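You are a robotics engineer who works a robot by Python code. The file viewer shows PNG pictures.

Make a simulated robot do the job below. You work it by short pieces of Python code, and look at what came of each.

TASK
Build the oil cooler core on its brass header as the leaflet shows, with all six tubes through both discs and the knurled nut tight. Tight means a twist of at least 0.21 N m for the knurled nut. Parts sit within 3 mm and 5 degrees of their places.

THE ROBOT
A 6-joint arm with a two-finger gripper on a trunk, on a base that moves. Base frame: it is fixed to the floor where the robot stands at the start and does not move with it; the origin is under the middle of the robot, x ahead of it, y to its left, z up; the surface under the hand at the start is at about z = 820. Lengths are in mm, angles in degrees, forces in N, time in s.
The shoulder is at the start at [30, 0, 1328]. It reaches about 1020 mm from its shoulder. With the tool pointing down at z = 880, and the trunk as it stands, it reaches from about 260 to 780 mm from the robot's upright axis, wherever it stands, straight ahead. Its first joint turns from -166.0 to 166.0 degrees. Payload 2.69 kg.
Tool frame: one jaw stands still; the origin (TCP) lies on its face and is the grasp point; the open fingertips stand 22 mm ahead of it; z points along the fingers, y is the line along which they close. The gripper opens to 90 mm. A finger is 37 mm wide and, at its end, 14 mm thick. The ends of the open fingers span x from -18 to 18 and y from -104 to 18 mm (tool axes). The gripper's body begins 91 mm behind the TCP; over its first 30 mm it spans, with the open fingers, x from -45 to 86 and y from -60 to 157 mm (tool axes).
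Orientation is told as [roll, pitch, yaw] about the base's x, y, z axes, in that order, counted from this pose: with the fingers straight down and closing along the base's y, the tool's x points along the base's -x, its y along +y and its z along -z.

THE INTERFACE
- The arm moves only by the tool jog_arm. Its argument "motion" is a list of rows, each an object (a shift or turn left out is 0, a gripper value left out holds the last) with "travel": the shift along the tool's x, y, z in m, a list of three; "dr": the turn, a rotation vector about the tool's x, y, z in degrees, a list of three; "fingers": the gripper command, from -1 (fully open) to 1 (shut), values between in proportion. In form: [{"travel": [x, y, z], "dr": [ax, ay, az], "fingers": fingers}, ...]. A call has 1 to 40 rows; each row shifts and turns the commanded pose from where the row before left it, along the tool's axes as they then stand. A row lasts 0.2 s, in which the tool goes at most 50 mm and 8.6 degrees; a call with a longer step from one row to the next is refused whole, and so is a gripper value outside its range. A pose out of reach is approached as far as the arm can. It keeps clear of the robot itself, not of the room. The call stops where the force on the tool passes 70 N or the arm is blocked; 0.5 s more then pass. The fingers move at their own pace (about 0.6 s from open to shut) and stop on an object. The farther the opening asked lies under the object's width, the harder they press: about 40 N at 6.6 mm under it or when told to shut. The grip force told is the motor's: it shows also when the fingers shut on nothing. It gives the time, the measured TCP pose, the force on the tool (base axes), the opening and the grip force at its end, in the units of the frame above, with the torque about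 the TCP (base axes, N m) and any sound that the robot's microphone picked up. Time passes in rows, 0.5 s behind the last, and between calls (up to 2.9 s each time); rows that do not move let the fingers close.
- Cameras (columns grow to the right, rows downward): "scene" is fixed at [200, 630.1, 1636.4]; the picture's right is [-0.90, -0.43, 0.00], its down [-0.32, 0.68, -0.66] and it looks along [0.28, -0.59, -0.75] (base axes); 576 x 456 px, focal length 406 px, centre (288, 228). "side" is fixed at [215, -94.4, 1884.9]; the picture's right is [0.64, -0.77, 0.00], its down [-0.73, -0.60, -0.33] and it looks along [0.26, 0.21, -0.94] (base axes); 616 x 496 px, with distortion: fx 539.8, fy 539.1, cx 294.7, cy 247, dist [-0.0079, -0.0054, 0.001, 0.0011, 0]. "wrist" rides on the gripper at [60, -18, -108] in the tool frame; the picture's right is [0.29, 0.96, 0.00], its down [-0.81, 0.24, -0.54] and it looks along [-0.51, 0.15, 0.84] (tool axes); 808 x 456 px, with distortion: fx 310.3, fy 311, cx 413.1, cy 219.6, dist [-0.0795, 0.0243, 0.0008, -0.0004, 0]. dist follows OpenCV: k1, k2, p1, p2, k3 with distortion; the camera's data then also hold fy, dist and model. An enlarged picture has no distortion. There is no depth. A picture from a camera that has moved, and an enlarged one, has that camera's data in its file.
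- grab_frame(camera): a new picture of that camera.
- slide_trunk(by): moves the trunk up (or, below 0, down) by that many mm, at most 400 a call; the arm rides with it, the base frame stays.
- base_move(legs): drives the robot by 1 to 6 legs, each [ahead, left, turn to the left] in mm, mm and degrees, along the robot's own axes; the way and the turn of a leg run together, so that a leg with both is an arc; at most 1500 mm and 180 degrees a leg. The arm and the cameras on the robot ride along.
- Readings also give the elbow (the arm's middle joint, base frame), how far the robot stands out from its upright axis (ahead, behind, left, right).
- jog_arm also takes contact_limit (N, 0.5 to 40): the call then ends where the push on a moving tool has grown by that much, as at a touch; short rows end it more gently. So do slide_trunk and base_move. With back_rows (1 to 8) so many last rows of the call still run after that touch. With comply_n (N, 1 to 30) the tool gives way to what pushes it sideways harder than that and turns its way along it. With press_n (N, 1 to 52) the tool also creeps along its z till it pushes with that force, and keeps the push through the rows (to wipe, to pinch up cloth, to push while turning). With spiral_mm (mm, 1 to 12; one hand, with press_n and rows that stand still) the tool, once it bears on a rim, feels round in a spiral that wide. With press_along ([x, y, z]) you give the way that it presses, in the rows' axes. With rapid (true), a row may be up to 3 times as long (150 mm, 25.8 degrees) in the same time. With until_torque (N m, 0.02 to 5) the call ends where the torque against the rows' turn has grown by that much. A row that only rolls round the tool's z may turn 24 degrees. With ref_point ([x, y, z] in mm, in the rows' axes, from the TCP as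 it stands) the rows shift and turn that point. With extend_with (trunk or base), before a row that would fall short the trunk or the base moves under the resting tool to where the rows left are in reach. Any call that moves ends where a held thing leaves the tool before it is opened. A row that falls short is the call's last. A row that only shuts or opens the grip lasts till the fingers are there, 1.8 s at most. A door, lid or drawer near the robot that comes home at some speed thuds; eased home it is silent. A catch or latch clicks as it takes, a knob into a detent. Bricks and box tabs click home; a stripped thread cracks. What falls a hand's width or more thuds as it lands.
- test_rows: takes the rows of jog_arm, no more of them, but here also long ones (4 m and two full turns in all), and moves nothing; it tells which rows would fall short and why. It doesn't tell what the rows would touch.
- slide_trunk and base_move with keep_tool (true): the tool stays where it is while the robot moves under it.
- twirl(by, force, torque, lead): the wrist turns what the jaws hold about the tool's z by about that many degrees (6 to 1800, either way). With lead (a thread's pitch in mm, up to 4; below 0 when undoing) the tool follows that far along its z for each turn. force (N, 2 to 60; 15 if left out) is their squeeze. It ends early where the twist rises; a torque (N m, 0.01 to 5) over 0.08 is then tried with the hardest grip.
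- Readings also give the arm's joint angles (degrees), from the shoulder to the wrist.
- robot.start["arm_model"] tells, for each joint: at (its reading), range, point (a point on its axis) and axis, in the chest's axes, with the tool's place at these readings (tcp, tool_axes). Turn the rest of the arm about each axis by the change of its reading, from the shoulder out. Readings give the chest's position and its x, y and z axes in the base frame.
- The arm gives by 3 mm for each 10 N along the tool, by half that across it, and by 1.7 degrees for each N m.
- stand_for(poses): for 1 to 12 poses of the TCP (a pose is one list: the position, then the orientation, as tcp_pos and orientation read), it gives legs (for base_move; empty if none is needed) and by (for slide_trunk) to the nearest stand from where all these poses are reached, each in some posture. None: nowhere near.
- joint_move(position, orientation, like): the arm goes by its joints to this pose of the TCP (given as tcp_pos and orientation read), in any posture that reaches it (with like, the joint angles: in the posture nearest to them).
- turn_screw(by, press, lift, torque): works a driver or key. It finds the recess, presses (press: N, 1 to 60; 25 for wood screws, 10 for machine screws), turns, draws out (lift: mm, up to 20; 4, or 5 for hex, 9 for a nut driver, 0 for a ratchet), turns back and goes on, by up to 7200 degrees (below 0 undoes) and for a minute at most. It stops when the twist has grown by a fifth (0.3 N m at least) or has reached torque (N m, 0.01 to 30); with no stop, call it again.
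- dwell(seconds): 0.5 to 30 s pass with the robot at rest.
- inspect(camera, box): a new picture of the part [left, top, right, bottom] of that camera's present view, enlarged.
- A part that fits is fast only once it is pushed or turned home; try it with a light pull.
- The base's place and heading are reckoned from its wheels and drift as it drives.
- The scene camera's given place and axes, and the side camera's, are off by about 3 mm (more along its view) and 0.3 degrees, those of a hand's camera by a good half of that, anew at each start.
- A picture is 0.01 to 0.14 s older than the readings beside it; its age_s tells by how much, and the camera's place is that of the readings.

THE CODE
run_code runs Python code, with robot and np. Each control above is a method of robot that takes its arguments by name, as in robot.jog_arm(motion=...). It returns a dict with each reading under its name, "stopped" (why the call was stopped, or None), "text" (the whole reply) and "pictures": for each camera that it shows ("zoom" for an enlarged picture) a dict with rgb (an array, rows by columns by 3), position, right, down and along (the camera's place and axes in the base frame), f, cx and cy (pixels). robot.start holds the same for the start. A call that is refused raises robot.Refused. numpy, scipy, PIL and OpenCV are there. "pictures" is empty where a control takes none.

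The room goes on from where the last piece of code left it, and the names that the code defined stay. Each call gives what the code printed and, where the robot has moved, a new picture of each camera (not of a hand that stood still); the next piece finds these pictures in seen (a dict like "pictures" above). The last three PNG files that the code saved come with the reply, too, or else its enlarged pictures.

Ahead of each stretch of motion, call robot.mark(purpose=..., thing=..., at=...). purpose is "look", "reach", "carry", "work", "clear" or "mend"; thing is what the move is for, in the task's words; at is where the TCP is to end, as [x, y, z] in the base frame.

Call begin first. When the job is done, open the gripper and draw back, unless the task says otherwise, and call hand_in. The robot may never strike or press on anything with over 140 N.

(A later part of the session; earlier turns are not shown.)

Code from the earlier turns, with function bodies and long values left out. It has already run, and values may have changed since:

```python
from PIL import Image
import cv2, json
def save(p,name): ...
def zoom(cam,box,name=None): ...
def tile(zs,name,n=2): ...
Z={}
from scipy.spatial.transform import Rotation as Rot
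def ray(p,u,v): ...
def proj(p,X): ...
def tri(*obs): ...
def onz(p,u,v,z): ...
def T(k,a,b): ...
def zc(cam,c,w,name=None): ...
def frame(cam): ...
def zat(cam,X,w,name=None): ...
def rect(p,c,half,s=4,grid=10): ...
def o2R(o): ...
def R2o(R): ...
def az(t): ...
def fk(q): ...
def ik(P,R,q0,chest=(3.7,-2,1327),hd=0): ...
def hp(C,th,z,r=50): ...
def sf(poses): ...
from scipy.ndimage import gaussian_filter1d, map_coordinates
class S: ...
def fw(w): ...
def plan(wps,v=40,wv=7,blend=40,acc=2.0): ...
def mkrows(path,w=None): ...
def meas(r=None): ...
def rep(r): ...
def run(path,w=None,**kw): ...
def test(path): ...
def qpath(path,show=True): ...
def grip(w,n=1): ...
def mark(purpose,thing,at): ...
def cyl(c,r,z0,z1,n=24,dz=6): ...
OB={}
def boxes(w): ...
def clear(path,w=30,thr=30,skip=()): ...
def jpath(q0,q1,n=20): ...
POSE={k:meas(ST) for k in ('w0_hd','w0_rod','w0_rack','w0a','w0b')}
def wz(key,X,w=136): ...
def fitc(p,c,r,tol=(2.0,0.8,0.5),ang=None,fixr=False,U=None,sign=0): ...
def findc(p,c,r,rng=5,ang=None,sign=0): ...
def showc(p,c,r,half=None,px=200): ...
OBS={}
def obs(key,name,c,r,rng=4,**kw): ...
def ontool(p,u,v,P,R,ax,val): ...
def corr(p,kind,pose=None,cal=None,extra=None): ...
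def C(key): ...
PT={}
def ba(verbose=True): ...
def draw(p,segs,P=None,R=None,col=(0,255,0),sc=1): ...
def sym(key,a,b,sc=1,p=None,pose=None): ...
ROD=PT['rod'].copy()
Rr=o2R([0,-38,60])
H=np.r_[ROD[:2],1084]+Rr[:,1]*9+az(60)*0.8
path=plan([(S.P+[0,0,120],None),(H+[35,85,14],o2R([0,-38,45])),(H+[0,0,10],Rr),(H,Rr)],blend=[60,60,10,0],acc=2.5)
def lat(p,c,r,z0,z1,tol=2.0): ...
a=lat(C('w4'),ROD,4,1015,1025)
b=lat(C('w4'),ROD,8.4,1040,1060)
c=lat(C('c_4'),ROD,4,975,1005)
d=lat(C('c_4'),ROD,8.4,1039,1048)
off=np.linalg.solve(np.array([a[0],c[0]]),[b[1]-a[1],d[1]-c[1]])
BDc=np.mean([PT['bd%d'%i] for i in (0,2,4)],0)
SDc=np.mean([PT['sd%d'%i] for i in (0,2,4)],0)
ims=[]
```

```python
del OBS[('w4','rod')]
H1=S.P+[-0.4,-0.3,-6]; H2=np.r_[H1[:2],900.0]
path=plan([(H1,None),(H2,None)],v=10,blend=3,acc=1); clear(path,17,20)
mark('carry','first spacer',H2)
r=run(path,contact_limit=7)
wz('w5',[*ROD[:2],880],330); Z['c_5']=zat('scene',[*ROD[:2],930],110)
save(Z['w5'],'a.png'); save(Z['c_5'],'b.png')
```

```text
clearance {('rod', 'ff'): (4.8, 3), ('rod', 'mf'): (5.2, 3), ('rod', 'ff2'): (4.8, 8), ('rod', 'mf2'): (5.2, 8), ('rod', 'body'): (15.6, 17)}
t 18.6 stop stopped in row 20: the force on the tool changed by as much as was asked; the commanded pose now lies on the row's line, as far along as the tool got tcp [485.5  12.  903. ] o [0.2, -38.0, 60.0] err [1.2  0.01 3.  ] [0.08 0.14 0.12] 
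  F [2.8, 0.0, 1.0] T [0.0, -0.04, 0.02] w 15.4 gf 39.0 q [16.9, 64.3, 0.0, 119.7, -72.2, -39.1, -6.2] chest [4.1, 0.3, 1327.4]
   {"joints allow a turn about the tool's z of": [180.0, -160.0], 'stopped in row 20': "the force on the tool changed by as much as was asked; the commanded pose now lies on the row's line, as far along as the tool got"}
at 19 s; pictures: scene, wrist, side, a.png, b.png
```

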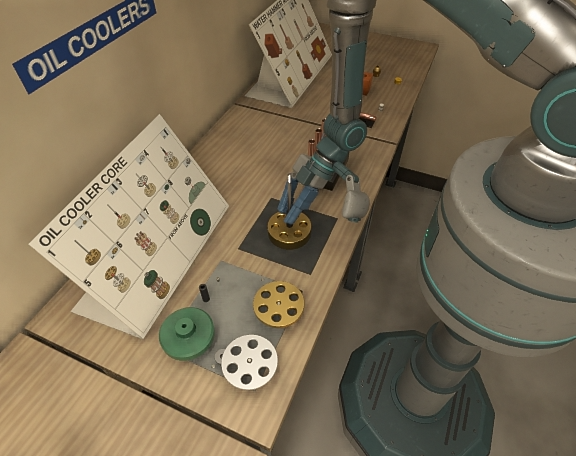

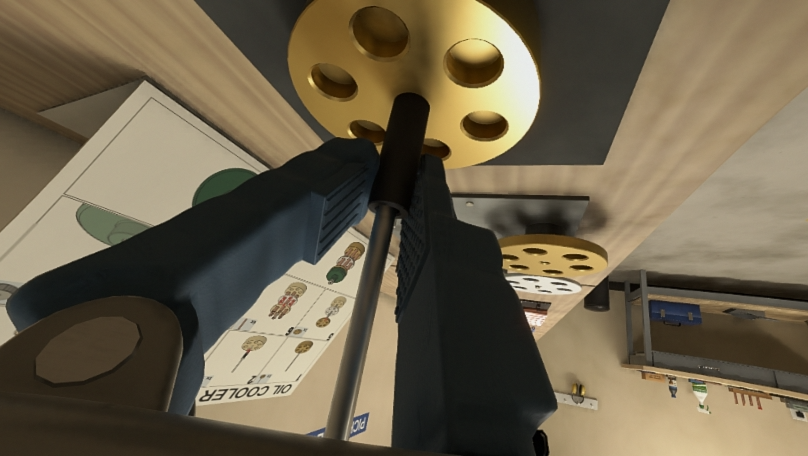

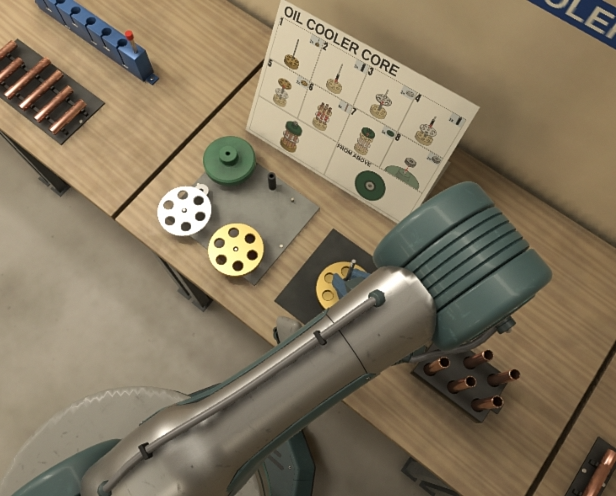

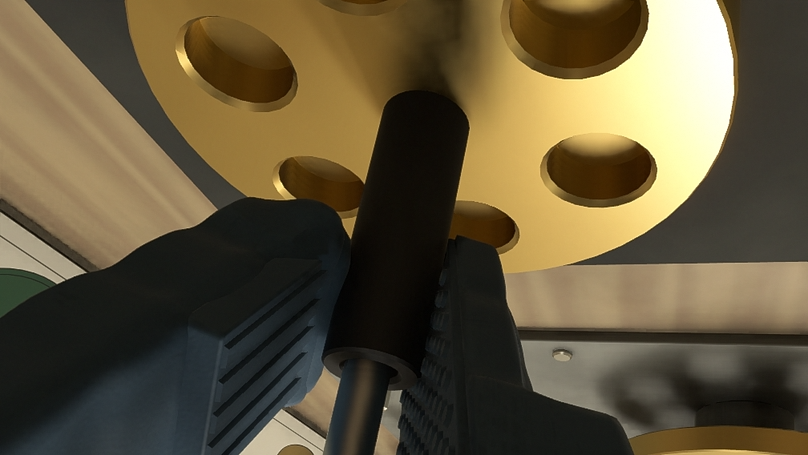

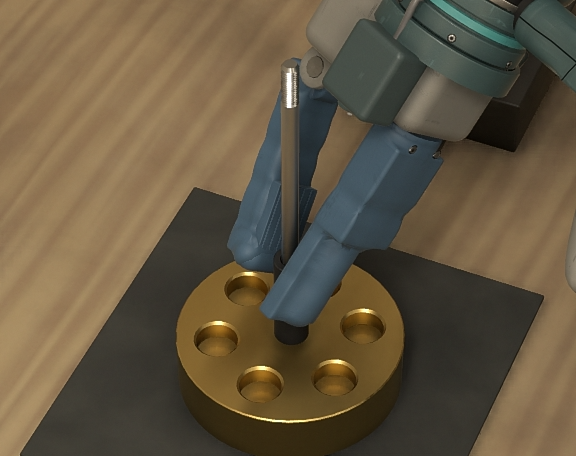

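```python
ims=[]
for i in (1,2,3):
    wz('w5_h%d'%i,PT['h%d'%i]); obs('w5_h%d'%i,'h%d'%i,PT['h%d'%i],11.4)
wz('w5_bd',BDc-[0,0,12],150)
ba()
ROD=PT['rod'].copy(); BDc=np.mean([PT['bd%d'%i] for i in (0,2,4)],0); SDc=np.mean([PT['sd%d'%i] for i in (0,2,4)],0); HDc=PT['h1']+PT['h3']-PT['h2']
ang=lambda v:np.degrees(np.arctan2(v[1],v[0]))
print('HD',HDc,ang(PT['h1']-PT['h3'])-90,'SD',SDc,[ang(PT['sd%d'%i]-SDc)%60 for i in (0,2,4)],'BD',BDc,[ang(PT['bd%d'%i]-BDc)%60 for i in (0,2,4)])
circ=lambda c,r,z,a=(0,361):[np.r_[c[:2],z]+r*az(t) for t in range(a[0],a[1],6)]
tile([draw(C('w5_bd'),[circ(BDc,56,BDc[2]-.5,(200,260)),circ(BDc,56,BDc[2]-10,(200,260)),circ(BDc,20,828,(200,260))]),draw(C('w4_sd'),[circ(SDc,56,SDc[2]-.5,(200,260)),circ(SDc,56,SDc[2]-5,(200,260))])],'a.png',1)
tile(ims,'b.png',3)
```

```text
w5_h1 h1 [491.89  42.52 854.7 ] 11.34 0.86
w5_h2 h2 [461.34  23.56 854.71] 11.42 1.0
w5_h3 h3 [462.43 -12.43 854.72] 11.39 0.89
{'s': array([ 1.27, -0.71, -1.33,  0.05,  0.01,  0.07]), 'c': array([ 2.35, -2.03,  2.1 ,  0.37, -0.06, -0.13]), 'w': array([-0.21,  1.33,  0.69,  0.19,  0.03,  0.06])}
[ 463.7 -404.2 1153.1] [-0.   -0.09  0.05 -0.05  0.04  0.02]
[ 485.    11.5 1084.8] [-0.37  0.04 -0.1   0.04  0.02  0.01]
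[485.5  12.  903. ] [ 0.26  0.01  0.13  0.   -0.01 -0.  ]
[ 545.2  213.3 1070.6] [ 0.03  0.07 -0.09 -0.   -0.   -0.01]
{'bd0': array([440.7 , 252.96, 861.24]), 'bd2': array([381.51, 233.09, 861.23]), 'bd4': array([428.33, 191.78, 861.25]), 'cp': array([558.1 , 370.03, 890.18]), 'h1': array([491.93,  43.66, 854.12]), 'h2': array([461.26,  24.77, 854.12]), 'h3': array([462.26, -11.26, 854.13]), 'rod': array([ 492.82,    7.64, 1029.02]), 'sd0': array([436.85, 393.07, 856.16]), 'sd2': array([377.64, 373.19, 856.16]), 'sd4': array([424.46, 331.89, 856.21]), 'sp1': array([580.87, 270.48, 878.4 ]), 'sp2': array([582.37, 215.46, 878.41]), 't0': array([ 526.79, -209.69,  959.09]), 't1': array([ 528.23, -261.73,  959.08]), 't2': array([ 529.67, -313.77,  959.07]), 't3': array([ 470.79, -211.18,  959.06]), 't4': array([ 472.22, -263.24,  959.06]), 't5': array([ 473.64, -315.29,  959.09])}
HD [492.92   7.63 854.13] -28.379328237241864 SD [412.98 366.05 856.17] [np.float64(48.547630886270255), np.float64(48.57360164064332), np.float64(48.57125038436874)] BD [416.85 225.94 861.24] [np.float64(48.55530494268011), np.float64(48.56948749728505), np.float64(48.578171404849996)]
at 19 s; pictures: a.png, b.png
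```

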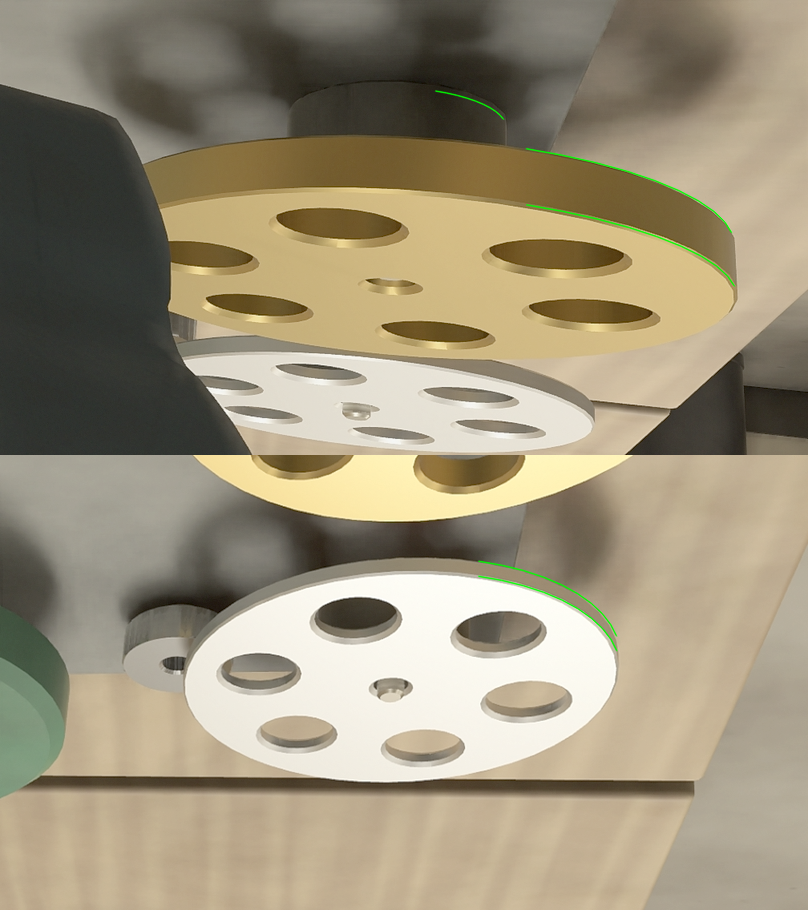

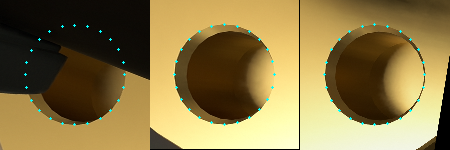

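```python
P,R=meas()
Z['w5_f']=frame('wrist'); POSE['w5_f']=meas()
segs=[[(17,y,z) for z in np.linspace(-100,30,14)] for y in range(-70,-9,10)]+[[(17,y,z) for y in np.linspace(-70,-10,7)] for z in range(-100,31,20)]
im=draw(C('w5_f'),segs,P,R,sc=3)[350:1300,:1300]; Image.fromarray(im).save('a.png')
Z['c_5j']=zat('scene',P+R@[0,-30,-35],70); Z['s_5j']=zat('side',P+R@[0,-30,-35],90)
segs=[[(-17,y,z) for z in np.linspace(-100,20,14)] for y in range(-70,-9,10)]+[[(-17,y,z) for y in np.linspace(-70,-10,7)] for z in range(-100,31,20)]
tile([draw(C('c_5j'),segs,P,R,sc=1.5),draw(C('s_5j'),segs,P,R,sc=1.5)],'b.png')
# bench edge & height, tray edge
Z['c_edge']=zat('scene',[340,400,825],130); Z['s_edge']=zat('side',[340,400,825],130)
tile([Z['c_edge'],Z['s_edge']],'c.png')
```

```text
at 19 s; pictures: a.png, b.png, c.png
```

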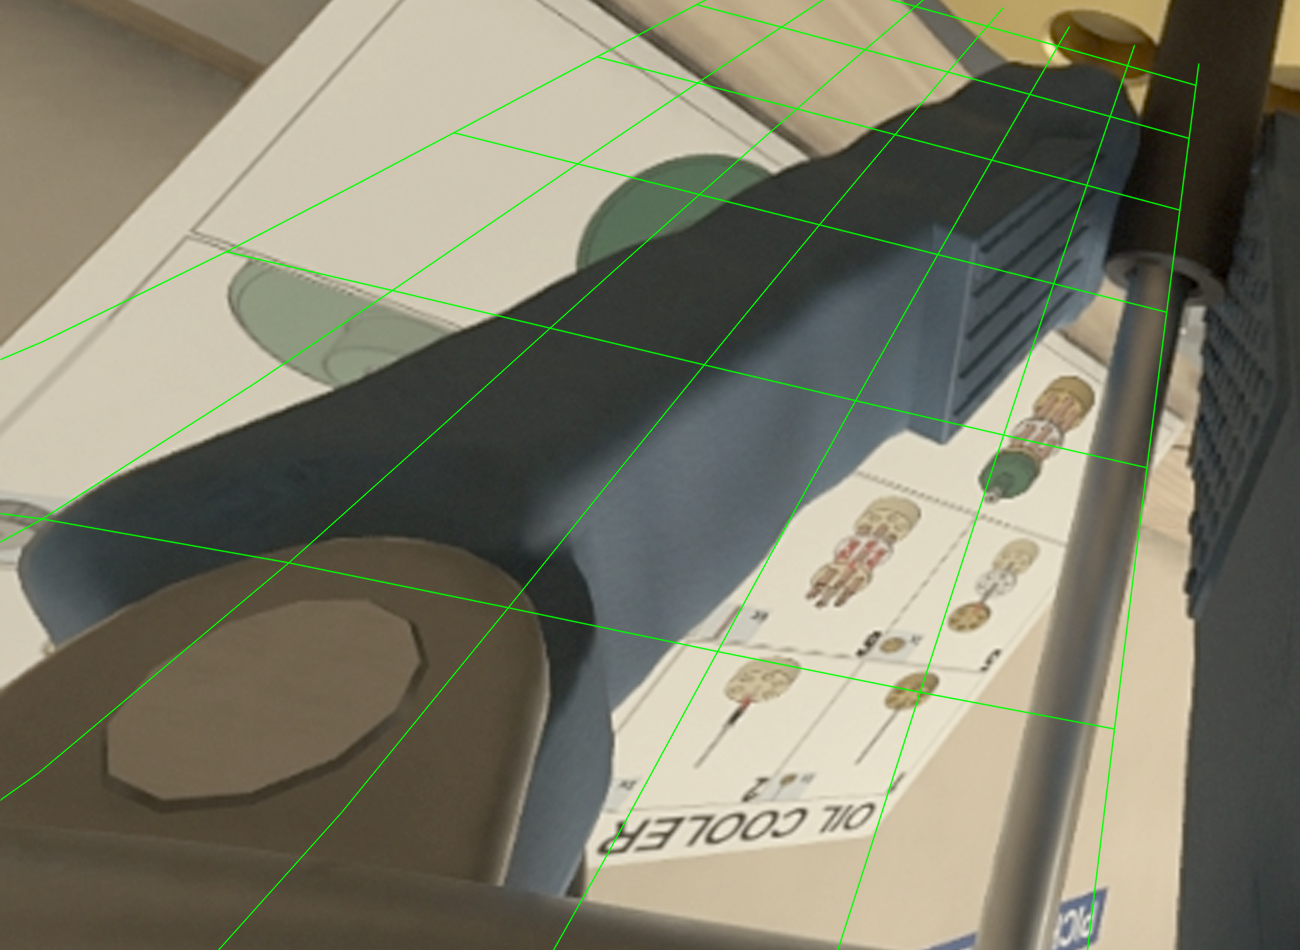

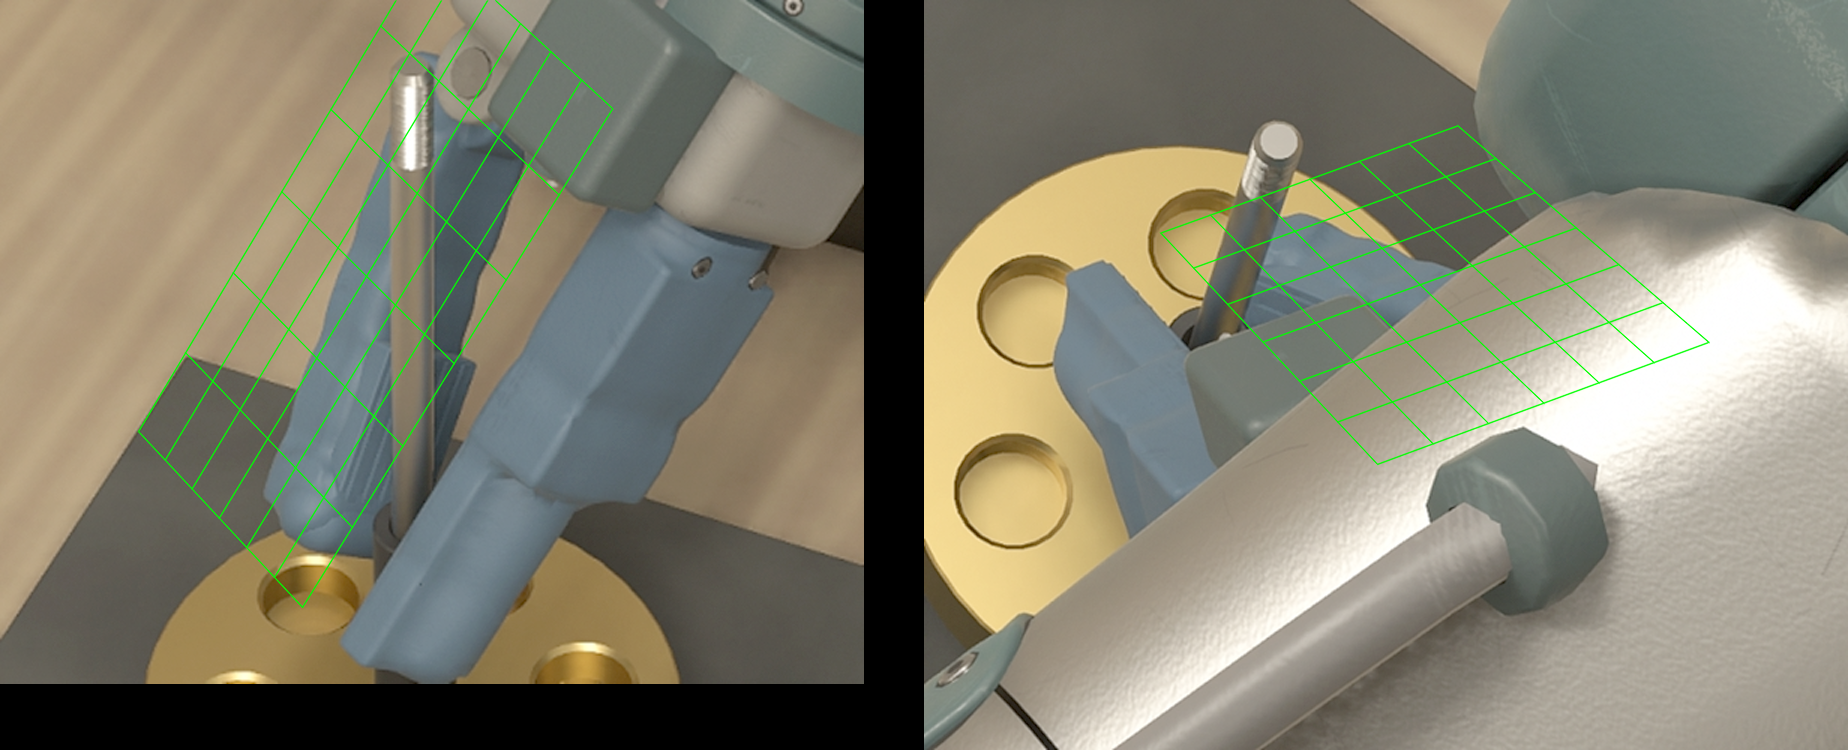

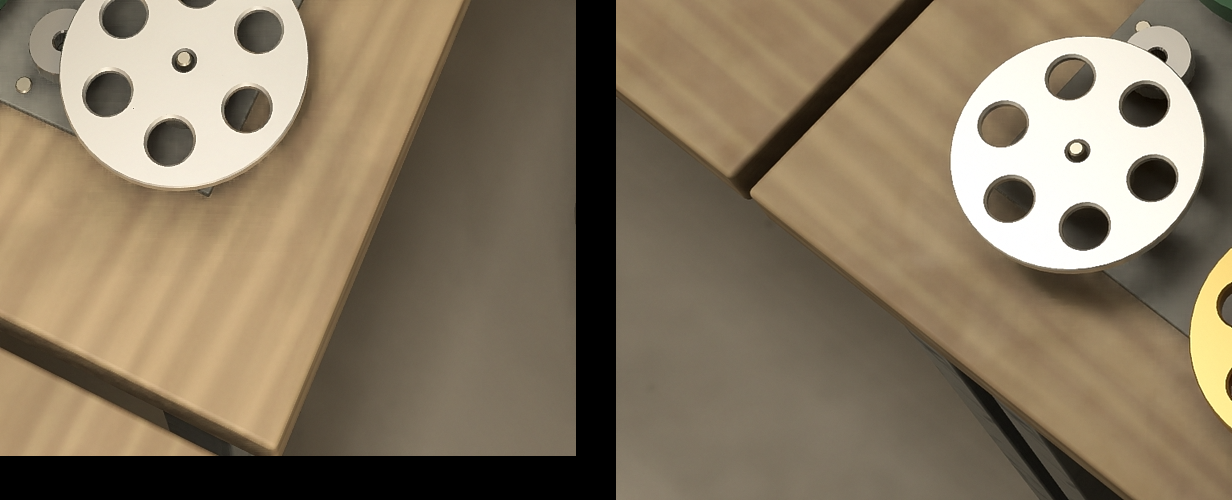

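```python
print('corner',tri((C('c_edge'),277,447),(C('s_edge'),753-616,193)))
print('traycorner',tri((C('s_tray'),582,261),(C('c_tray'),869-616,17),(C('w0_rod'),24,177)))
for X in [onz(C('c_edge'),277,447,823),onz(C('c_edge'),468,2,823),onz(C('s_edge'),753-616,193,823),onz(C('s_edge'),1170-616,495,823),onz(C('w4_sd'),697,778-455,823),onz(C('w4_sd'),805,560-455,823)]: print(X, (SDc-X)@az(1.6),(BDc-X)@az(1.6))
print('tray edge',[(SDc-X)@az(1.6) for X in [onz(C('c_edge'),210,195,826.3),onz(C('s_edge'),1190-616,340,826.3)]])
print('tray/table bottom edge',onz(C('w0_rod'),24,177,826.3),onz(C('w0_rod'),13,169,823.3),onz(C('w0_rod'),13,169,822.3))
JAW=np.array([(14,-17),(20,-20),(22.5,-26),(20,-33),(12,-37.5),(0,-39.5),(-20,-44.5),(-40,-49.5),(-60,-55),(-80,-61),(-90,-61),(-92,-41),(-60,-31),(-25,-27.5),(5,-19.5)],float) # z,y
def jaw(w):
    a=-(w-15.4)/108; M=np.array([[np.cos(a),-np.sin(a)],[np.sin(a),np.cos(a)]]); pv=np.array([-92,-41.])
    J=(JAW-pv)@M.T+pv; return np.vstack([np.linspace(J[i],J[(i+1)%len(J)],15) for i in range(len(J))])
FIX=np.linspace([21,0],[-40,0],30)
def side2(pts,al,rt,zt):
    a=np.radians(al); return np.stack([rt-(pts[:,0]*np.cos(a)+pts[:,1]*np.sin(a)), zt-pts[:,0]*np.sin(a)+pts[:,1]*np.cos(a)],-1)  # r, z
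for th,top in ((5,856.2),(10,861.2)):
  for al in (8,10,12,14,16):
    for w in (th+7,th+10):
        rt=53; J=side2(jaw(w),al,rt,0); F=side2(FIX,al,rt,0)
        up=J[J[:,0]<57,1].max(); lo=min(J[J[:,0]<108,1].min()-823.3,J[J[:,0]<42,1].min()-826.3)
        zmax=851.2-up; zmin=-lo; zt=(zmax+zmin)/2
        print(th,al,w,'zt',round(zt,1),'margin',round((zmax-zmin)/2,1),'fixed gap',round(zt+F[:,1].min()-top,1),'tip r',round(J[:,0].min(),1))
```

```text
corner (array([310.66, 481.26, 818.68]), [0.91, 0.91])
traycorner (array([608.05, 161.23, 826.77]), [0.88, 0.39, 0.5])
[309.18 482.   823.  ] 100.5298721315927 100.48108360843476
[312.67 272.25 823.  ] 102.89960425588222 102.85081573272429
[311.18 479.03 823.  ] 98.60566714642339 98.55687862326545
[327.46 238.42 823.  ] 89.05563793794725 89.00684941478931
[313.49 475.29 823.  ] 96.40575955555605 96.35697103239809
[314.14 354.97 823.  ] 99.11954775148577 99.07075922832783
tray edge [np.float64(30.900181202364596), np.float64(30.850154871442466)]
tray/table bottom edge [608.83 162.19 826.3 ] [608.43 160.04 823.3 ] [608.9  161.36 822.3 ]
5 8 12 zt 866.6 margin 0.0 fixed gap 7.5 tip r 34.4
5 8 15 zt 868.6 margin 1.0 fixed gap 9.4 tip r 34.3
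5 10 12 zt 865.7 margin 1.3 fixed gap 5.9 tip r 35.3
5 10 15 zt 867.7 margin 2.2 fixed gap 7.9 tip r 35.3
5 12 12 zt 864.9 margin 2.5 fixed gap 4.3 tip r 36.2
5 12 15 zt 866.9 margin 3.4 fixed gap 6.4 tip r 36.4
5 14 12 zt 864.0 margin 3.6 fixed gap 2.7 tip r 37.1
5 14 15 zt 866.7 margin 4.0 fixed gap 5.4 tip r 37.4
5 16 12 zt 863.8 margin 4.2 fixed gap 1.8 tip r 38.1
5 16 15 zt 866.6 margin 4.3 fixed gap 4.6 tip r 38.5
10 8 17 zt 870.0 margin 1.6 fixed gap 5.8 tip r 34.4
10 8 20 zt 872.1 margin 2.5 fixed gap 7.9 tip r 34.5
10 10 17 zt 869.1 margin 2.8 fixed gap 4.3 tip r 35.4
10 10 20 zt 871.3 margin 3.7 fixed gap 6.4 tip r 35.7
10 12 17 zt 868.6 margin 3.8 fixed gap 3.0 tip r 36.5
10 12 20 zt 871.5 margin 3.9 fixed gap 5.9 tip r 36.9
10 14 17 zt 868.7 margin 3.9 fixed gap 2.5 tip r 37.7
10 14 20 zt 871.2 margin 4.3 fixed gap 5.0 tip r 38.1
10 16 17 zt 868.4 margin 4.3 fixed gap 1.4 tip r 38.8
10 16 20 zt 871.2 margin 4.2 fixed gap 4.2 tip r 39.4
at 19 s; pictures: none, as the robot has not moved
```

```python
def ori(phi,dip,spin): return o2R([0,-(90-dip),phi])@Rot.from_euler('z',spin,degrees=True).as_matrix()
def boxes(w): return {'ff':([-18.5,0,-30],[18.5,18,22]),'mf':([-18.5,-w-28,-30],[18.5,-w,23]),'ff2':([-22,0,-91],[22,35,-25]),'mf2':([-22,-62-w*.2,-91],[22,-25,-25]),'body':([-45,-62,-170],[90,165,-80]),'wr':([-60,-60,-300],[60,60,-170])}
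OB['table'][:,2]=823.3; OB['table'][:,0]+=4; OB['rod']=cyl(ROD,4,856,1030,6); OB['spA']=cyl(ROD,8.5,854,907,10)
TH=-11.4
Rd=ori(TH,13,90); print(R2o(Rd))
def dpos(Cn,th,r,z): return np.r_[(Cn-r*az(th))[:2],z]
PRE=dpos(SDc,TH,84,867.5)
W1=S.P-az(60)*50+S.R[:,1]*4+[0,0,22]
path=plan([(W1,None),([418,10,965],ori(35,47,15)),([400,170,975],ori(8,33,55)),(PRE+[0,-25,40],ori(TH,16,86)),(PRE,Rd)],blend=[12,40,80,25,0],acc=2.5)
clear(path,28,40); test(path); qpath(path)
```

```text
[  77.    -0.  -101.4]
clearance {('rod', 'ff'): (5.6, 0), ('rod', 'mf'): (13.6, 1), ('rod', 'ff2'): (6.4, 0), ('rod', 'mf2'): (12.9, 0), ('rod', 'body'): (17.2, 0), ('hdr', 'ff'): (34.2, 1), ('hdr', 'mf'): (21.9, 0), ('tubes', 'body'): (32.0, 1), ('spA', 'ff'): (0.7, 0), ('spA', 'mf'): (8.7, 1), ('spA', 'ff2'): (24.6, 0), ('spA', 'mf2'): (27.0, 0), ('bd', 'mf'): (17.5, 20), ('table', 'mf'): (0.0, 24), ('sd', 'mf'): (8.6, 23), ('table', 'mf2'): (10.2, 25), ('sd', 'ff'): (6.5, 25), ('table', 'ff'): (39.3, 25)}
26 rows; max 33.016289155262555 8.332891959922698
would fall short: row 12, 13, 14, 15, 17, 18, 19, 20, 21, 22, 23, 24, 25, 26 (row 12: joint 3 at its end (1 is at the shoulder); short by 18.0 mm and 7.0 degrees; another posture of the arm reaches the last pose; with extend_with the robot looks for a place from which the rows are in reach)
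[481.37   6.   906.19] [ 18.17  64.25   0.   119.5  -74.15 -38.92  -5.29] 0.0
[468.97 -11.98 915.78] [ 21.24  62.8    0.   121.24 -76.8  -38.79  -5.82] 0.0
[455.92 -25.39 926.44] [ 23.93  61.31   0.   123.76 -76.82 -39.32  -6.6 ] 0.0
[446.89 -19.09 935.4 ] [ 23.89  60.49   0.   128.01 -68.41 -42.2   -8.22] 0.0
[439.76 -11.91 942.71] [ 23.26  60.01   0.   131.67 -60.99 -45.38  -8.9 ] 0.0
[432.41  -3.84 950.2 ] [ 22.15  59.72   0.   135.41 -53.63 -49.36  -8.61] 0.0
[425.99   6.02 956.58] [ 20.39  59.9    0.   138.75 -46.97 -54.07  -7.03] 0.0
[420.79  17.51 961.53] [ 17.95  60.56   0.   141.54 -41.05 -59.28  -4.23] 0.0
[416.82  30.63 965.05] [ 14.78  61.7    0.   143.76 -35.64 -64.9   -0.3 ] 0.0
[414.07  45.37 967.15] [ 10.83  63.24   0.   145.39 -30.51 -70.77   4.73] 0.0
[412.08  62.66 968.29] [  5.65  65.18   0.   146.54 -24.82 -77.15  11.39] 0.0
[410.07  80.51 969.41] [ -0.69  67.02   0.   147.36 -18.14 -83.18  19.7 ] 0.0
[407.75 100.49 970.54] [ -8.84  68.67   0.   147.76  -9.45 -88.52  30.68] 0.0
[404.51 123.02 970.79] [-18.75  70.06   0.   147.45   1.37 -92.05  44.12] 0.0
[400.55 145.21 969.77] [-28.56  70.96   0.   146.31  12.38 -92.63  57.1 ] 0.0
[395.87 167.06 967.49] [-37.65  71.51   0.   144.44  22.79 -90.85  68.37] 0.0
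[390.47 188.56 963.94] [-45.69  71.94   0.   141.92  32.23 -87.76  77.3 ] 0.0
[384.35 209.72 959.12] [-52.63  72.46   0.   138.85  40.73 -84.31  83.89] 0.0
[377.51 230.55 953.04] [-58.56  73.25   0.   135.28  48.5  -81.16  88.46] 0.0
[368.61 254.93 944.45] [-64.5   74.55   0.   130.48  57.06 -78.16  91.81] 0.0
[358.1  283.36 934.22] [-70.1   76.13   0.   124.2   66.57 -75.41  93.62] 0.0
[347.59 311.79 924.  ] [-74.44  77.86   0.   117.25  75.62 -73.78  93.83] 0.0
[336.97 340.72 913.36] [-77.82  79.96   0.   109.49  84.26 -73.45  93.04] 0.0
[330.83 366.17 893.24] [-79.77  83.9    0.   100.91  89.76 -74.85  92.44] 0.0
[330.64 378.44 874.24] [-80.3   87.46   0.    95.38  90.97 -76.26  92.34] 0.0
[330.64 382.65 867.5 ] [-80.46  88.74   0.    93.37  91.35 -76.77  92.25] 0.0
at 19 s; pictures: scene, wrist, side
```

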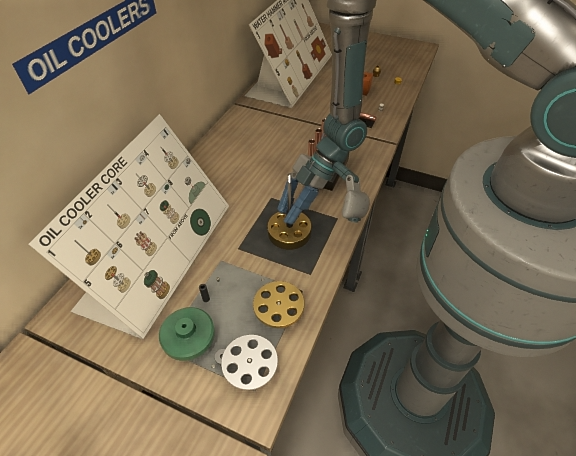

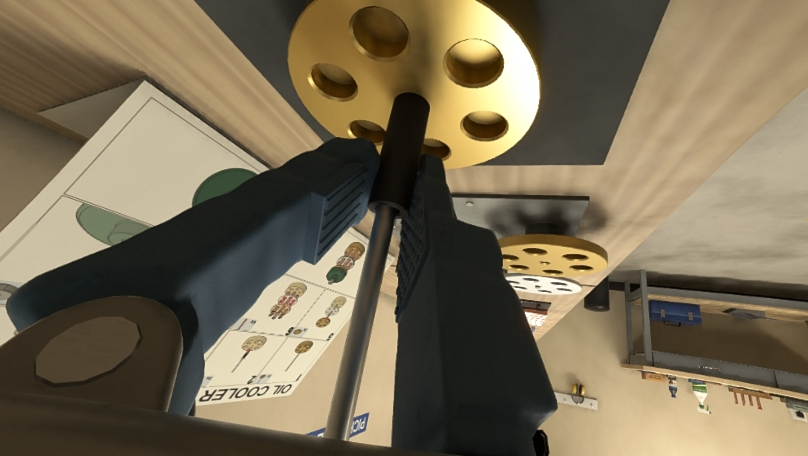

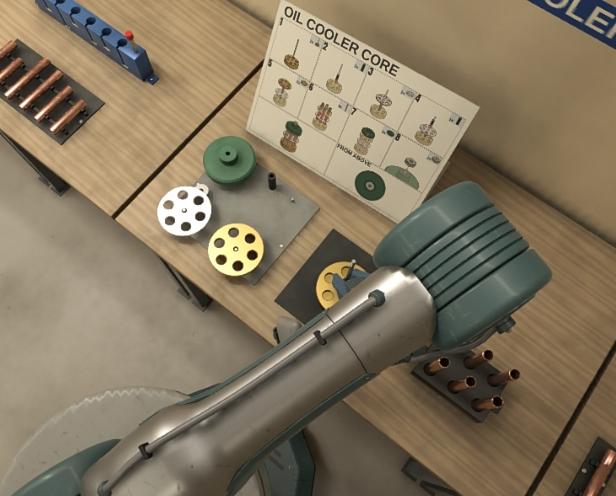

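```python
path=plan([(W1,None),([422,25,945],ori(32,55,12)),([440,170,950],ori(3,45,48)),(PRE+[2,-20,38],ori(TH,18,84)),(PRE,Rd)],blend=[12,40,80,25,0],acc=2.5,wv=6.5)
clear(path[:8],28,40);clear(path[8:],15,40); test(path); qpath(path)
```

```text
clearance {('rod', 'ff'): (5.6, 0), ('rod', 'mf'): (13.7, 1), ('rod', 'ff2'): (6.4, 0), ('rod', 'mf2'): (12.9, 0), ('rod', 'body'): (17.1, 0), ('hdr', 'ff'): (34.2, 1), ('hdr', 'mf'): (21.8, 0), ('tubes', 'body'): (32.1, 1), ('spA', 'ff'): (0.7, 0), ('spA', 'mf'): (8.7, 1), ('spA', 'ff2'): (24.5, 0), ('spA', 'mf2'): (26.9, 0)}
clearance {('rod', 'mf'): (21.5, 0), ('spA', 'mf'): (28.3, 0), ('bd', 'mf'): (13.2, 14), ('bd', 'mf2'): (34.6, 12), ('sd', 'mf'): (6.6, 17), ('table', 'mf'): (0.0, 20), ('table', 'mf2'): (10.2, 20), ('sd', 'ff'): (6.5, 20), ('table', 'ff'): (39.3, 20)}
29 rows; max 28.59118351841174 7.4378672687601135
every row is in reach
[481.43   6.09 906.15] [ 18.16  64.26   0.   119.49 -74.14 -38.92  -5.29] 0.0
[469.2  -11.65 915.6 ] [ 21.18  62.83   0.   121.21 -76.75 -38.79  -5.81] 0.0
[456.86 -24.63 924.81] [ 23.55  61.38   0.   123.54 -76.71 -38.85  -6.64] 0.0
[448.9  -16.71 929.65] [ 22.37  60.53   0.   127.55 -66.93 -40.18  -8.79] 0.0
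[443.11  -7.73 932.95] [ 20.59  60.02   0.   130.81 -58.19 -41.99  -9.87] 0.0
[437.27   1.53 936.3 ] [ 18.33  59.6    0.   133.92 -49.74 -44.3   -9.89] 0.0
[432.33  11.78 939.35] [ 15.57  59.41   0.   136.66 -41.97 -47.16  -8.45] 0.0
[428.78  22.81 941.87] [ 12.44  59.48   0.   138.87 -35.19 -50.33  -5.6 ] 0.0
[426.61  34.61 943.85] [  8.97  59.76   0.   140.56 -29.21 -53.61  -1.55] 0.0
[425.85  47.19 945.29] [  5.22  60.23   0.   141.77 -23.82 -56.89   3.45] 0.0
[426.47  60.54 946.2 ] [  1.22  60.86   0.   142.5  -18.84 -60.09   9.2 ] 0.0
[428.23  75.16 946.73] [ -3.2   61.61   0.   142.83 -13.78 -63.18  15.8 ] 0.0
[430.08  90.1  947.24] [ -8.    62.21   0.   142.88  -8.34 -65.6   22.97] 0.0
[431.97 106.89 947.75] [-13.59  62.68   0.   142.58  -1.97 -67.3   31.24] 0.0
[432.72 125.4  947.78] [-19.67  63.2    0.   141.92   4.97 -68.41  40.04] 0.0
[431.9  143.78 947.21] [-25.56  63.79   0.   140.97  11.72 -68.94  48.24] 0.0
[429.53 162.03 946.03] [-31.22  64.49   0.   139.75  18.28 -69.11  55.74] 0.0
[425.6  180.14 944.25] [-36.69  65.36   0.   138.29  24.68 -69.11  62.52] 0.0
[420.11 198.13 941.86] [-41.99  66.41   0.   136.6   30.97 -69.07  68.57] 0.0
[413.06 215.98 938.86] [-47.15  67.67   0.   134.66  37.19 -69.1   73.9 ] 0.0
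[404.45 233.69 935.26] [-52.22  69.17   0.   132.46  43.4  -69.28  78.52] 0.0
[392.33 255.54 930.24] [-58.28  71.18   0.   129.23  51.18 -69.49  83.19] 0.0
[379.28 278.95 924.83] [-64.15  73.18   0.   125.05  59.7  -69.31  86.69] 0.0
[366.23 302.37 919.42] [-69.26  75.11   0.   120.17  68.21 -69.23  88.74] 0.0
[353.18 325.79 914.01] [-73.58  77.08   0.   114.63  76.5  -69.65  89.61] 0.0
[339.8  350.21 907.55] [-77.29  79.42   0.   108.08  84.6  -70.97  89.76] 0.0
[332.05 370.03 890.94] [-79.52  83.59   0.   100.63  89.57 -73.7   90.74] 0.0
[330.97 379.39 873.7 ] [-80.23  87.36   0.    95.35  90.9  -75.95  91.91] 0.0
[330.64 382.65 867.5 ] [-80.46  88.74   0.    93.37  91.35 -76.77  92.25] 0.0
at 19 s; pictures: scene, wrist, side
```

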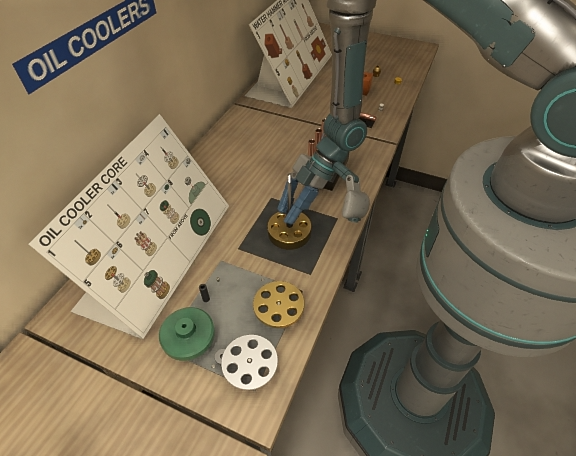

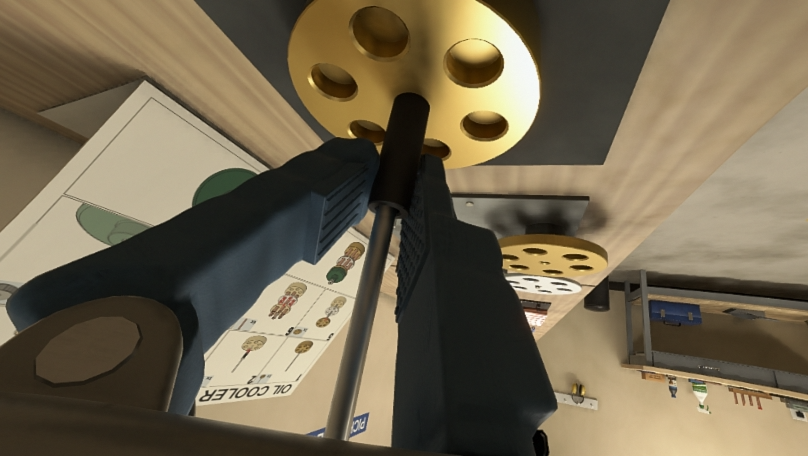

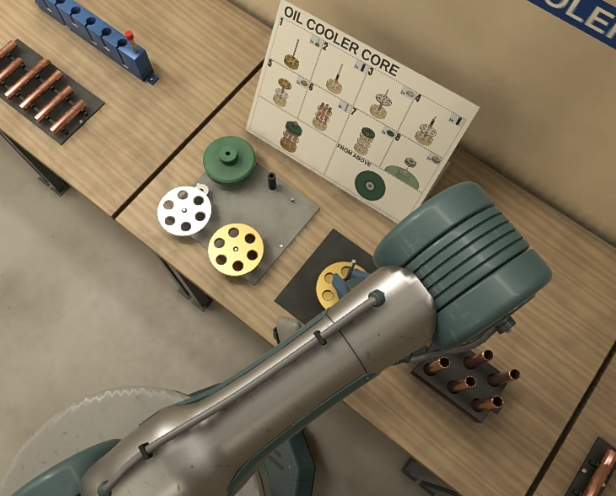

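```python
def boxes(w): return {'ff':([-18.5,0,-30],[18.5,18,22]),'mf':([-18.5,-w-23,0],[18.5,-w,23]),'mf1':([-18.5,-w*.8-35,-30],[18.5,-w,0]),'ff2':([-22,0,-91],[22,35,-25]),'mf2':([-22,-60-w*.2,-91],[22,-25,-30]),'body':([-45,-62,-170],[90,165,-80]),'wr':([-60,-60,-300],[60,60,-170])}
PRE=dpos(SDc,TH,86,871)
W1=S.P-az(60)*52+S.R[:,1]*5+[0,0,24]
path=plan([(W1,None),([417,25,945],ori(32,56,12)),([440,170,958],ori(3,46,48)),(PRE+[-6,-16,42],ori(TH,18,84)),(PRE,Rd)],blend=[12,40,80,25,0],acc=2.5,wv=7)
clear(path[:8],28,25);clear(path[8:],15,25)
t=robot.test_rows(motion=mkrows(path))['text']; print(t); assert t.startswith('every')
mark('clear','first spacer',W1)
grip(28)
mark('reach','silver disc',PRE)
r=run(path,lambda i,n:28 if i<10 else 15)
Z['w6_f']=frame('wrist'); POSE['w6_f']=meas()
Z['w6']=zc('wrist',(380,140),300); POSE['w6']=meas()
tile([draw(C('w6'),[circ(SDc,56,856.2),circ(SDc,56,851.2),circ(SDc,20.5,826.3)]),Z['w6']],'a.png',1)
tile([zat('scene',S.P,110),zat('side',S.P,110)],'b.png')
```

```text
clearance {('rod', 'ff'): (5.7, 0), ('rod', 'mf'): (13.3, 1), ('rod', 'mf1'): (15.4, 0), ('rod', 'ff2'): (6.3, 0), ('rod', 'mf2'): (14.0, 0), ('rod', 'body'): (16.8, 0), ('hdr', 'mf'): (24.2, 0), ('spA', 'ff'): (0.7, 0), ('spA', 'mf'): (8.3, 1), ('spA', 'mf1'): (10.8, 0), ('spA', 'ff2'): (24.4, 0)}
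clearance {('sd', 'mf'): (10.2, 19), ('table', 'mf'): (5.5, 19), ('table', 'mf1'): (1.9, 19), ('table', 'mf2'): (17.5, 19), ('sd', 'ff'): (10.2, 19)}
every row is in reach
t 19.1 stop None tcp [484.2  13.2 902.5] o [0.5, -38.0, 60.0] err [-1.3  1.2 -0.5] [0.12 0.2  0.18] 
  F [0.4, -0.4, 0.2] T [-0.01, 0.02, 0.01] w 28.2 gf 0.0 q [16.8, 64.4, 0.0, 119.8, -72.2, -39.1, -6.2] chest [3.8, 0.2, 1327.4]
   {'mean force': [0.54, 0.4, 0.18], "joints allow a turn about the tool's z of": [180.0, -160.0]}
t 25.6 stop None tcp [330.5 384.5 871.3] o [77.1, -0.1, -101.5] err [1.82 1.45 0.3 ] [-0.12 -0.08 -0.1 ] 
  F [-0.5, 0.0, 0.3] T [-0.02, -0.05, -0.01] w 15.1 gf 0.0 q [-80.5, 88.1, 0.0, 93.9, 91.4, -77.1, 92.1] chest [2.4, 4.1, 1327.6]
   {"joints allow a turn about the tool's z of": [80.0, -260.0]}
at 26 s; pictures: scene, wrist, side, a.png, b.png
```

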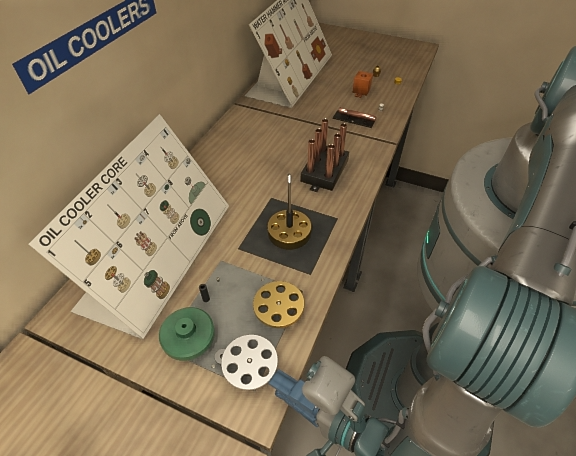

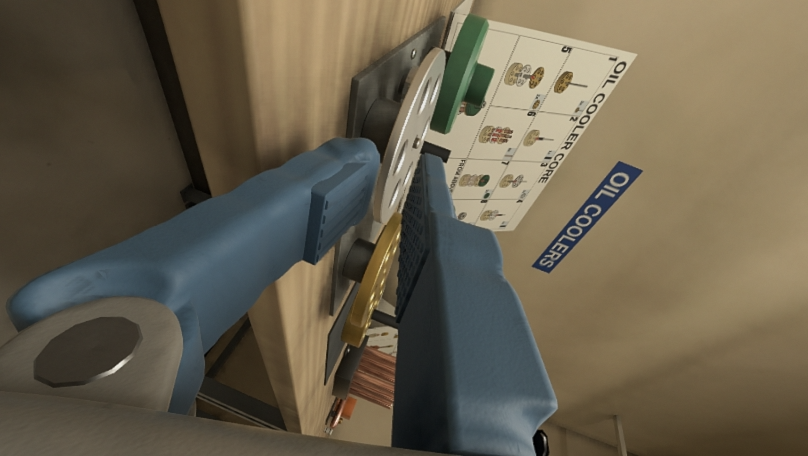

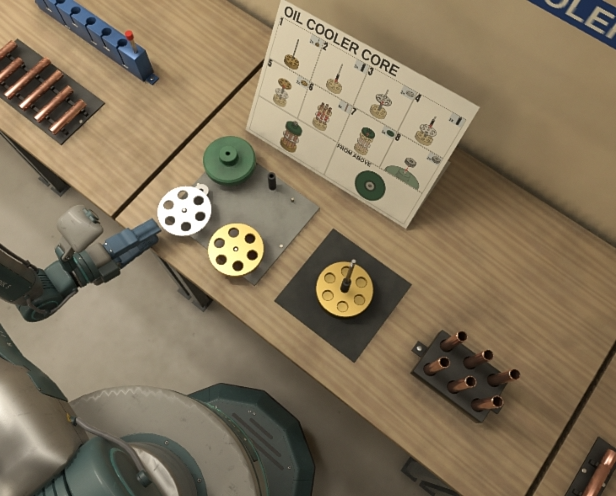

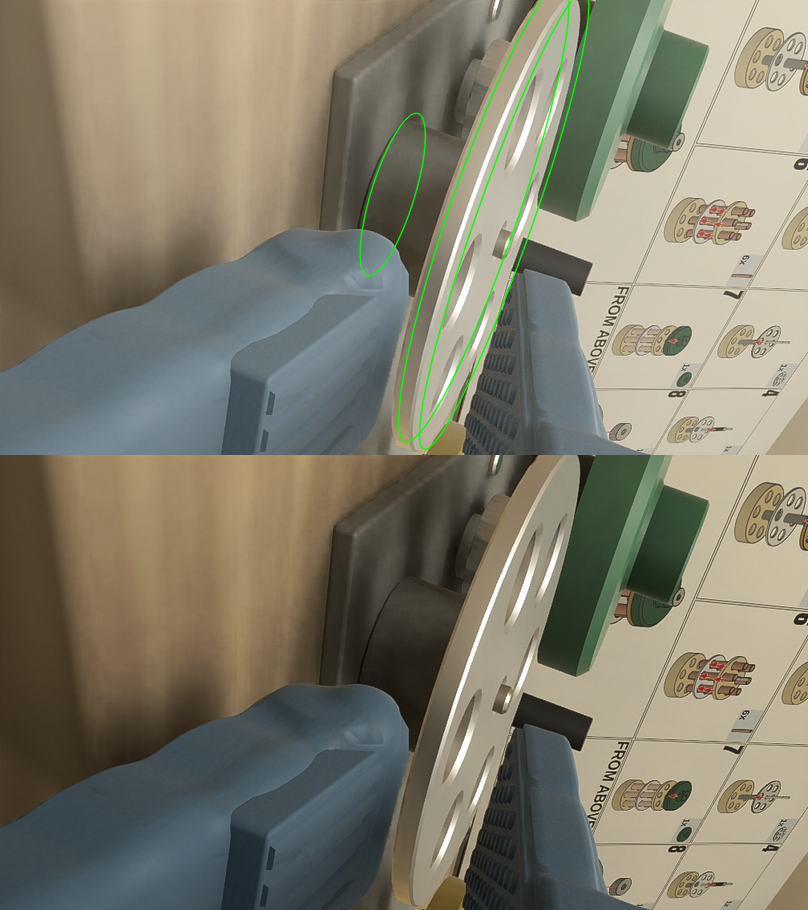

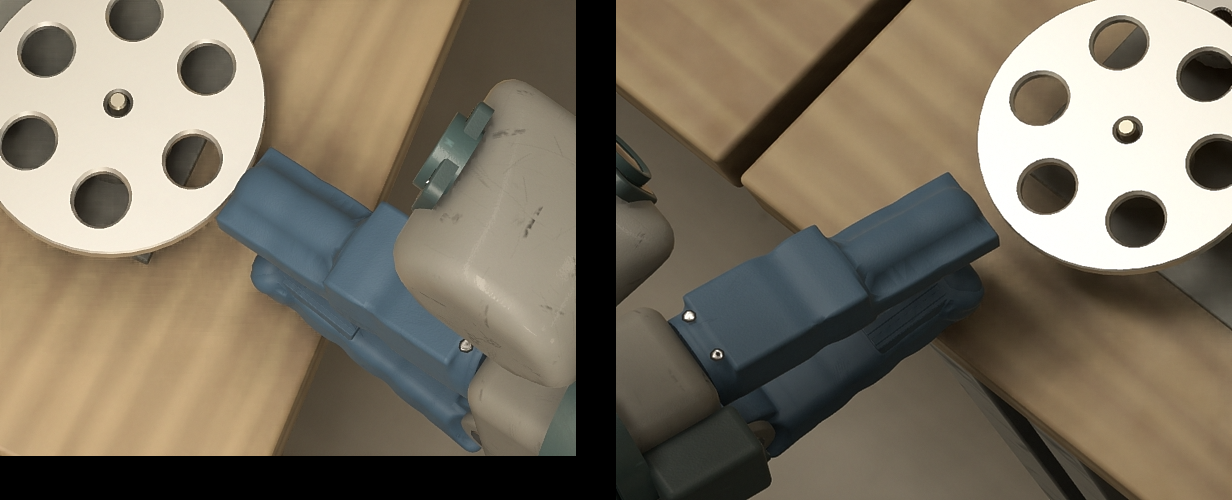

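```python
def sync(a=.7,b=.5):
    P,R=meas(); S.P=S.P+a*(P-S.P); S.R=Rot.from_rotvec(b*Rot.from_matrix(R@S.R.T).as_rotvec()).as_matrix()@S.R
def run(path,w=None,**kw):
    rows=mkrows(path,w); P0=(S.P,S.R); r=robot.jog_arm(motion=rows,**kw); S.last=r
    S.P,S.R=path[-1]; rep(r)
    if 'press_n' in kw or 'comply_n' in kw: S.P=meas(r)[0]
    elif r['stopped']:
        full=[P0]+list(path); M=meas(r)[0]; best=None
        for (a,ra),(b,rb) in zip(full[:-1],full[1:]):
            u=np.clip((M-a)@(b-a)/max((b-a)@(b-a),1e-9),0,1); X=a+u*(b-a); d=np.linalg.norm(X-M)
            if best is None or d<best[0]: best=(d,X,ra@Rot.from_rotvec(u*Rot.from_matrix(ra.T@rb).as_rotvec()).as_matrix())
        S.P,S.R=best[1:]
    return r
sync(.85,.6)
G=dpos(SDc,TH,51,865.8)
path=plan([(dpos(SDc,TH,77,865.8),Rd),(G,Rd)],v=7,blend=3,acc=1)
mark('reach','silver disc',G)
r=run(path,contact_limit=4)
Z['w7']=zc('wrist',(380,170),340); POSE['w7']=meas(); save(Z['w7'],'a.png')
```

```text
t 27.6 stop None tcp [361.3 375.8 865.6] o [77.1, -0.1, -101.5] err [-1.69 -0.33 -0.2 ] [-0.12 -0.08 -0.1 ] 
  F [0.5, 0.8, -0.4] T [-0.01, 0.0, 0.0] w 15.1 gf 0.1 q [-76.2, 89.0, 0.0, 93.2, 87.2, -77.3, 92.4] chest [2.8, 4.0, 1327.5]
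   {"joints allow a turn about the tool's z of": [80.0, -260.0]}
at 28 s; pictures: scene, wrist, side, a.png
```

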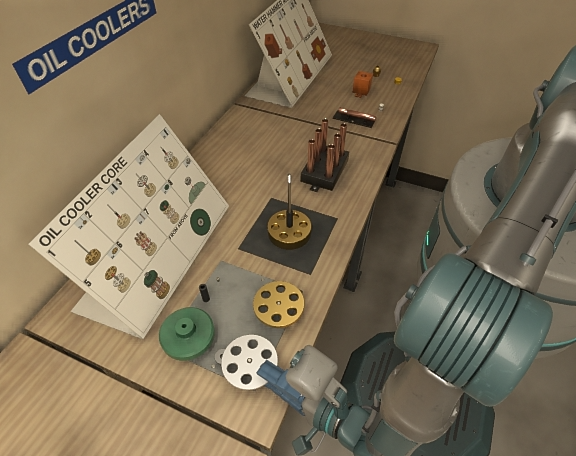

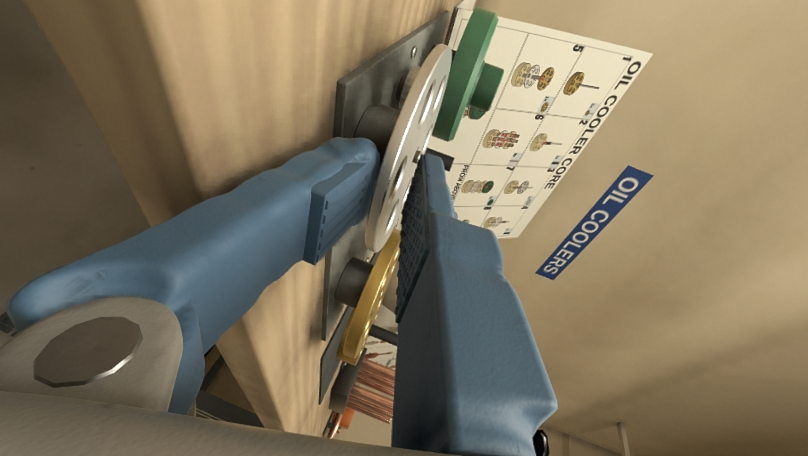

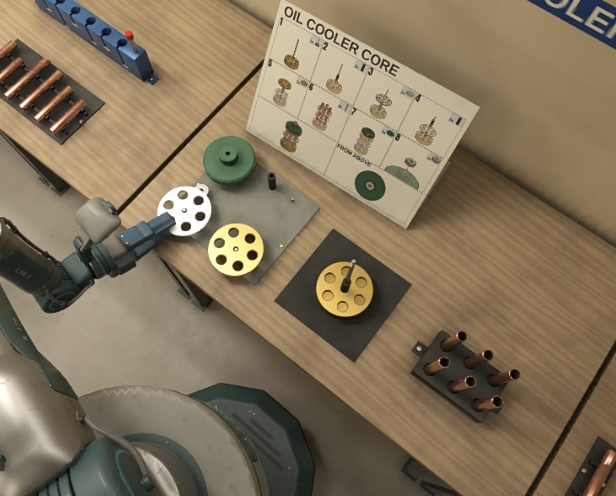

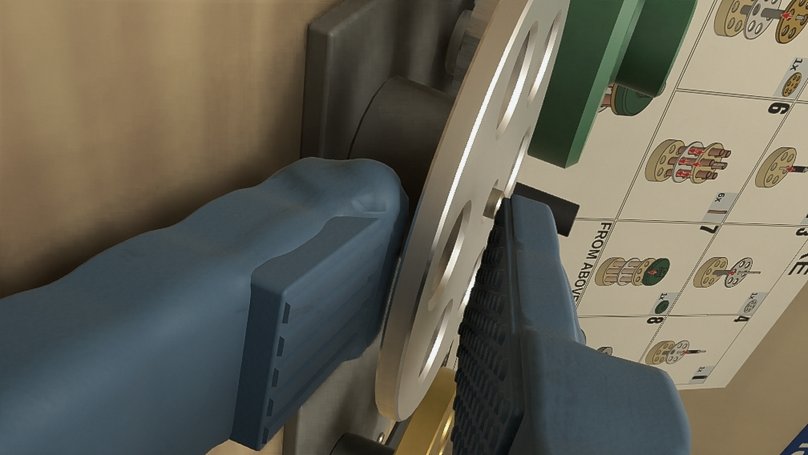

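```python
r=grip(0,2)
Z['w8']=zc('wrist',(380,150),400); POSE['w8']=meas(); save(Z['w8'],'a.png')
Z['c_8']=zat('scene',SDc,92); Z['s_8']=zat('side',SDc,96); tile([Z['c_8'],Z['s_8']],'b.png')
```

```text
t 28.6 stop None tcp [359.8 375.3 867.3] o [78.7, -0.1, -101.6] err [-3.19 -0.83  1.5 ] [-0.44 -1.65 -0.2 ] 
  F [1.3, -1.0, 10.4] T [-0.18, -0.8, -0.08] w 5.6 gf 38.9 q [-76.4, 89.5, 0.0, 92.6, 87.5, -78.8, 92.3] chest [0.9, 3.5, 1328.7]
   {'mean force': [0.8, -0.14, 5.52], "joints allow a turn about the tool's z of": [80.0, -260.0]}
at 29 s; pictures: scene, wrist, side, a.png, b.png
```

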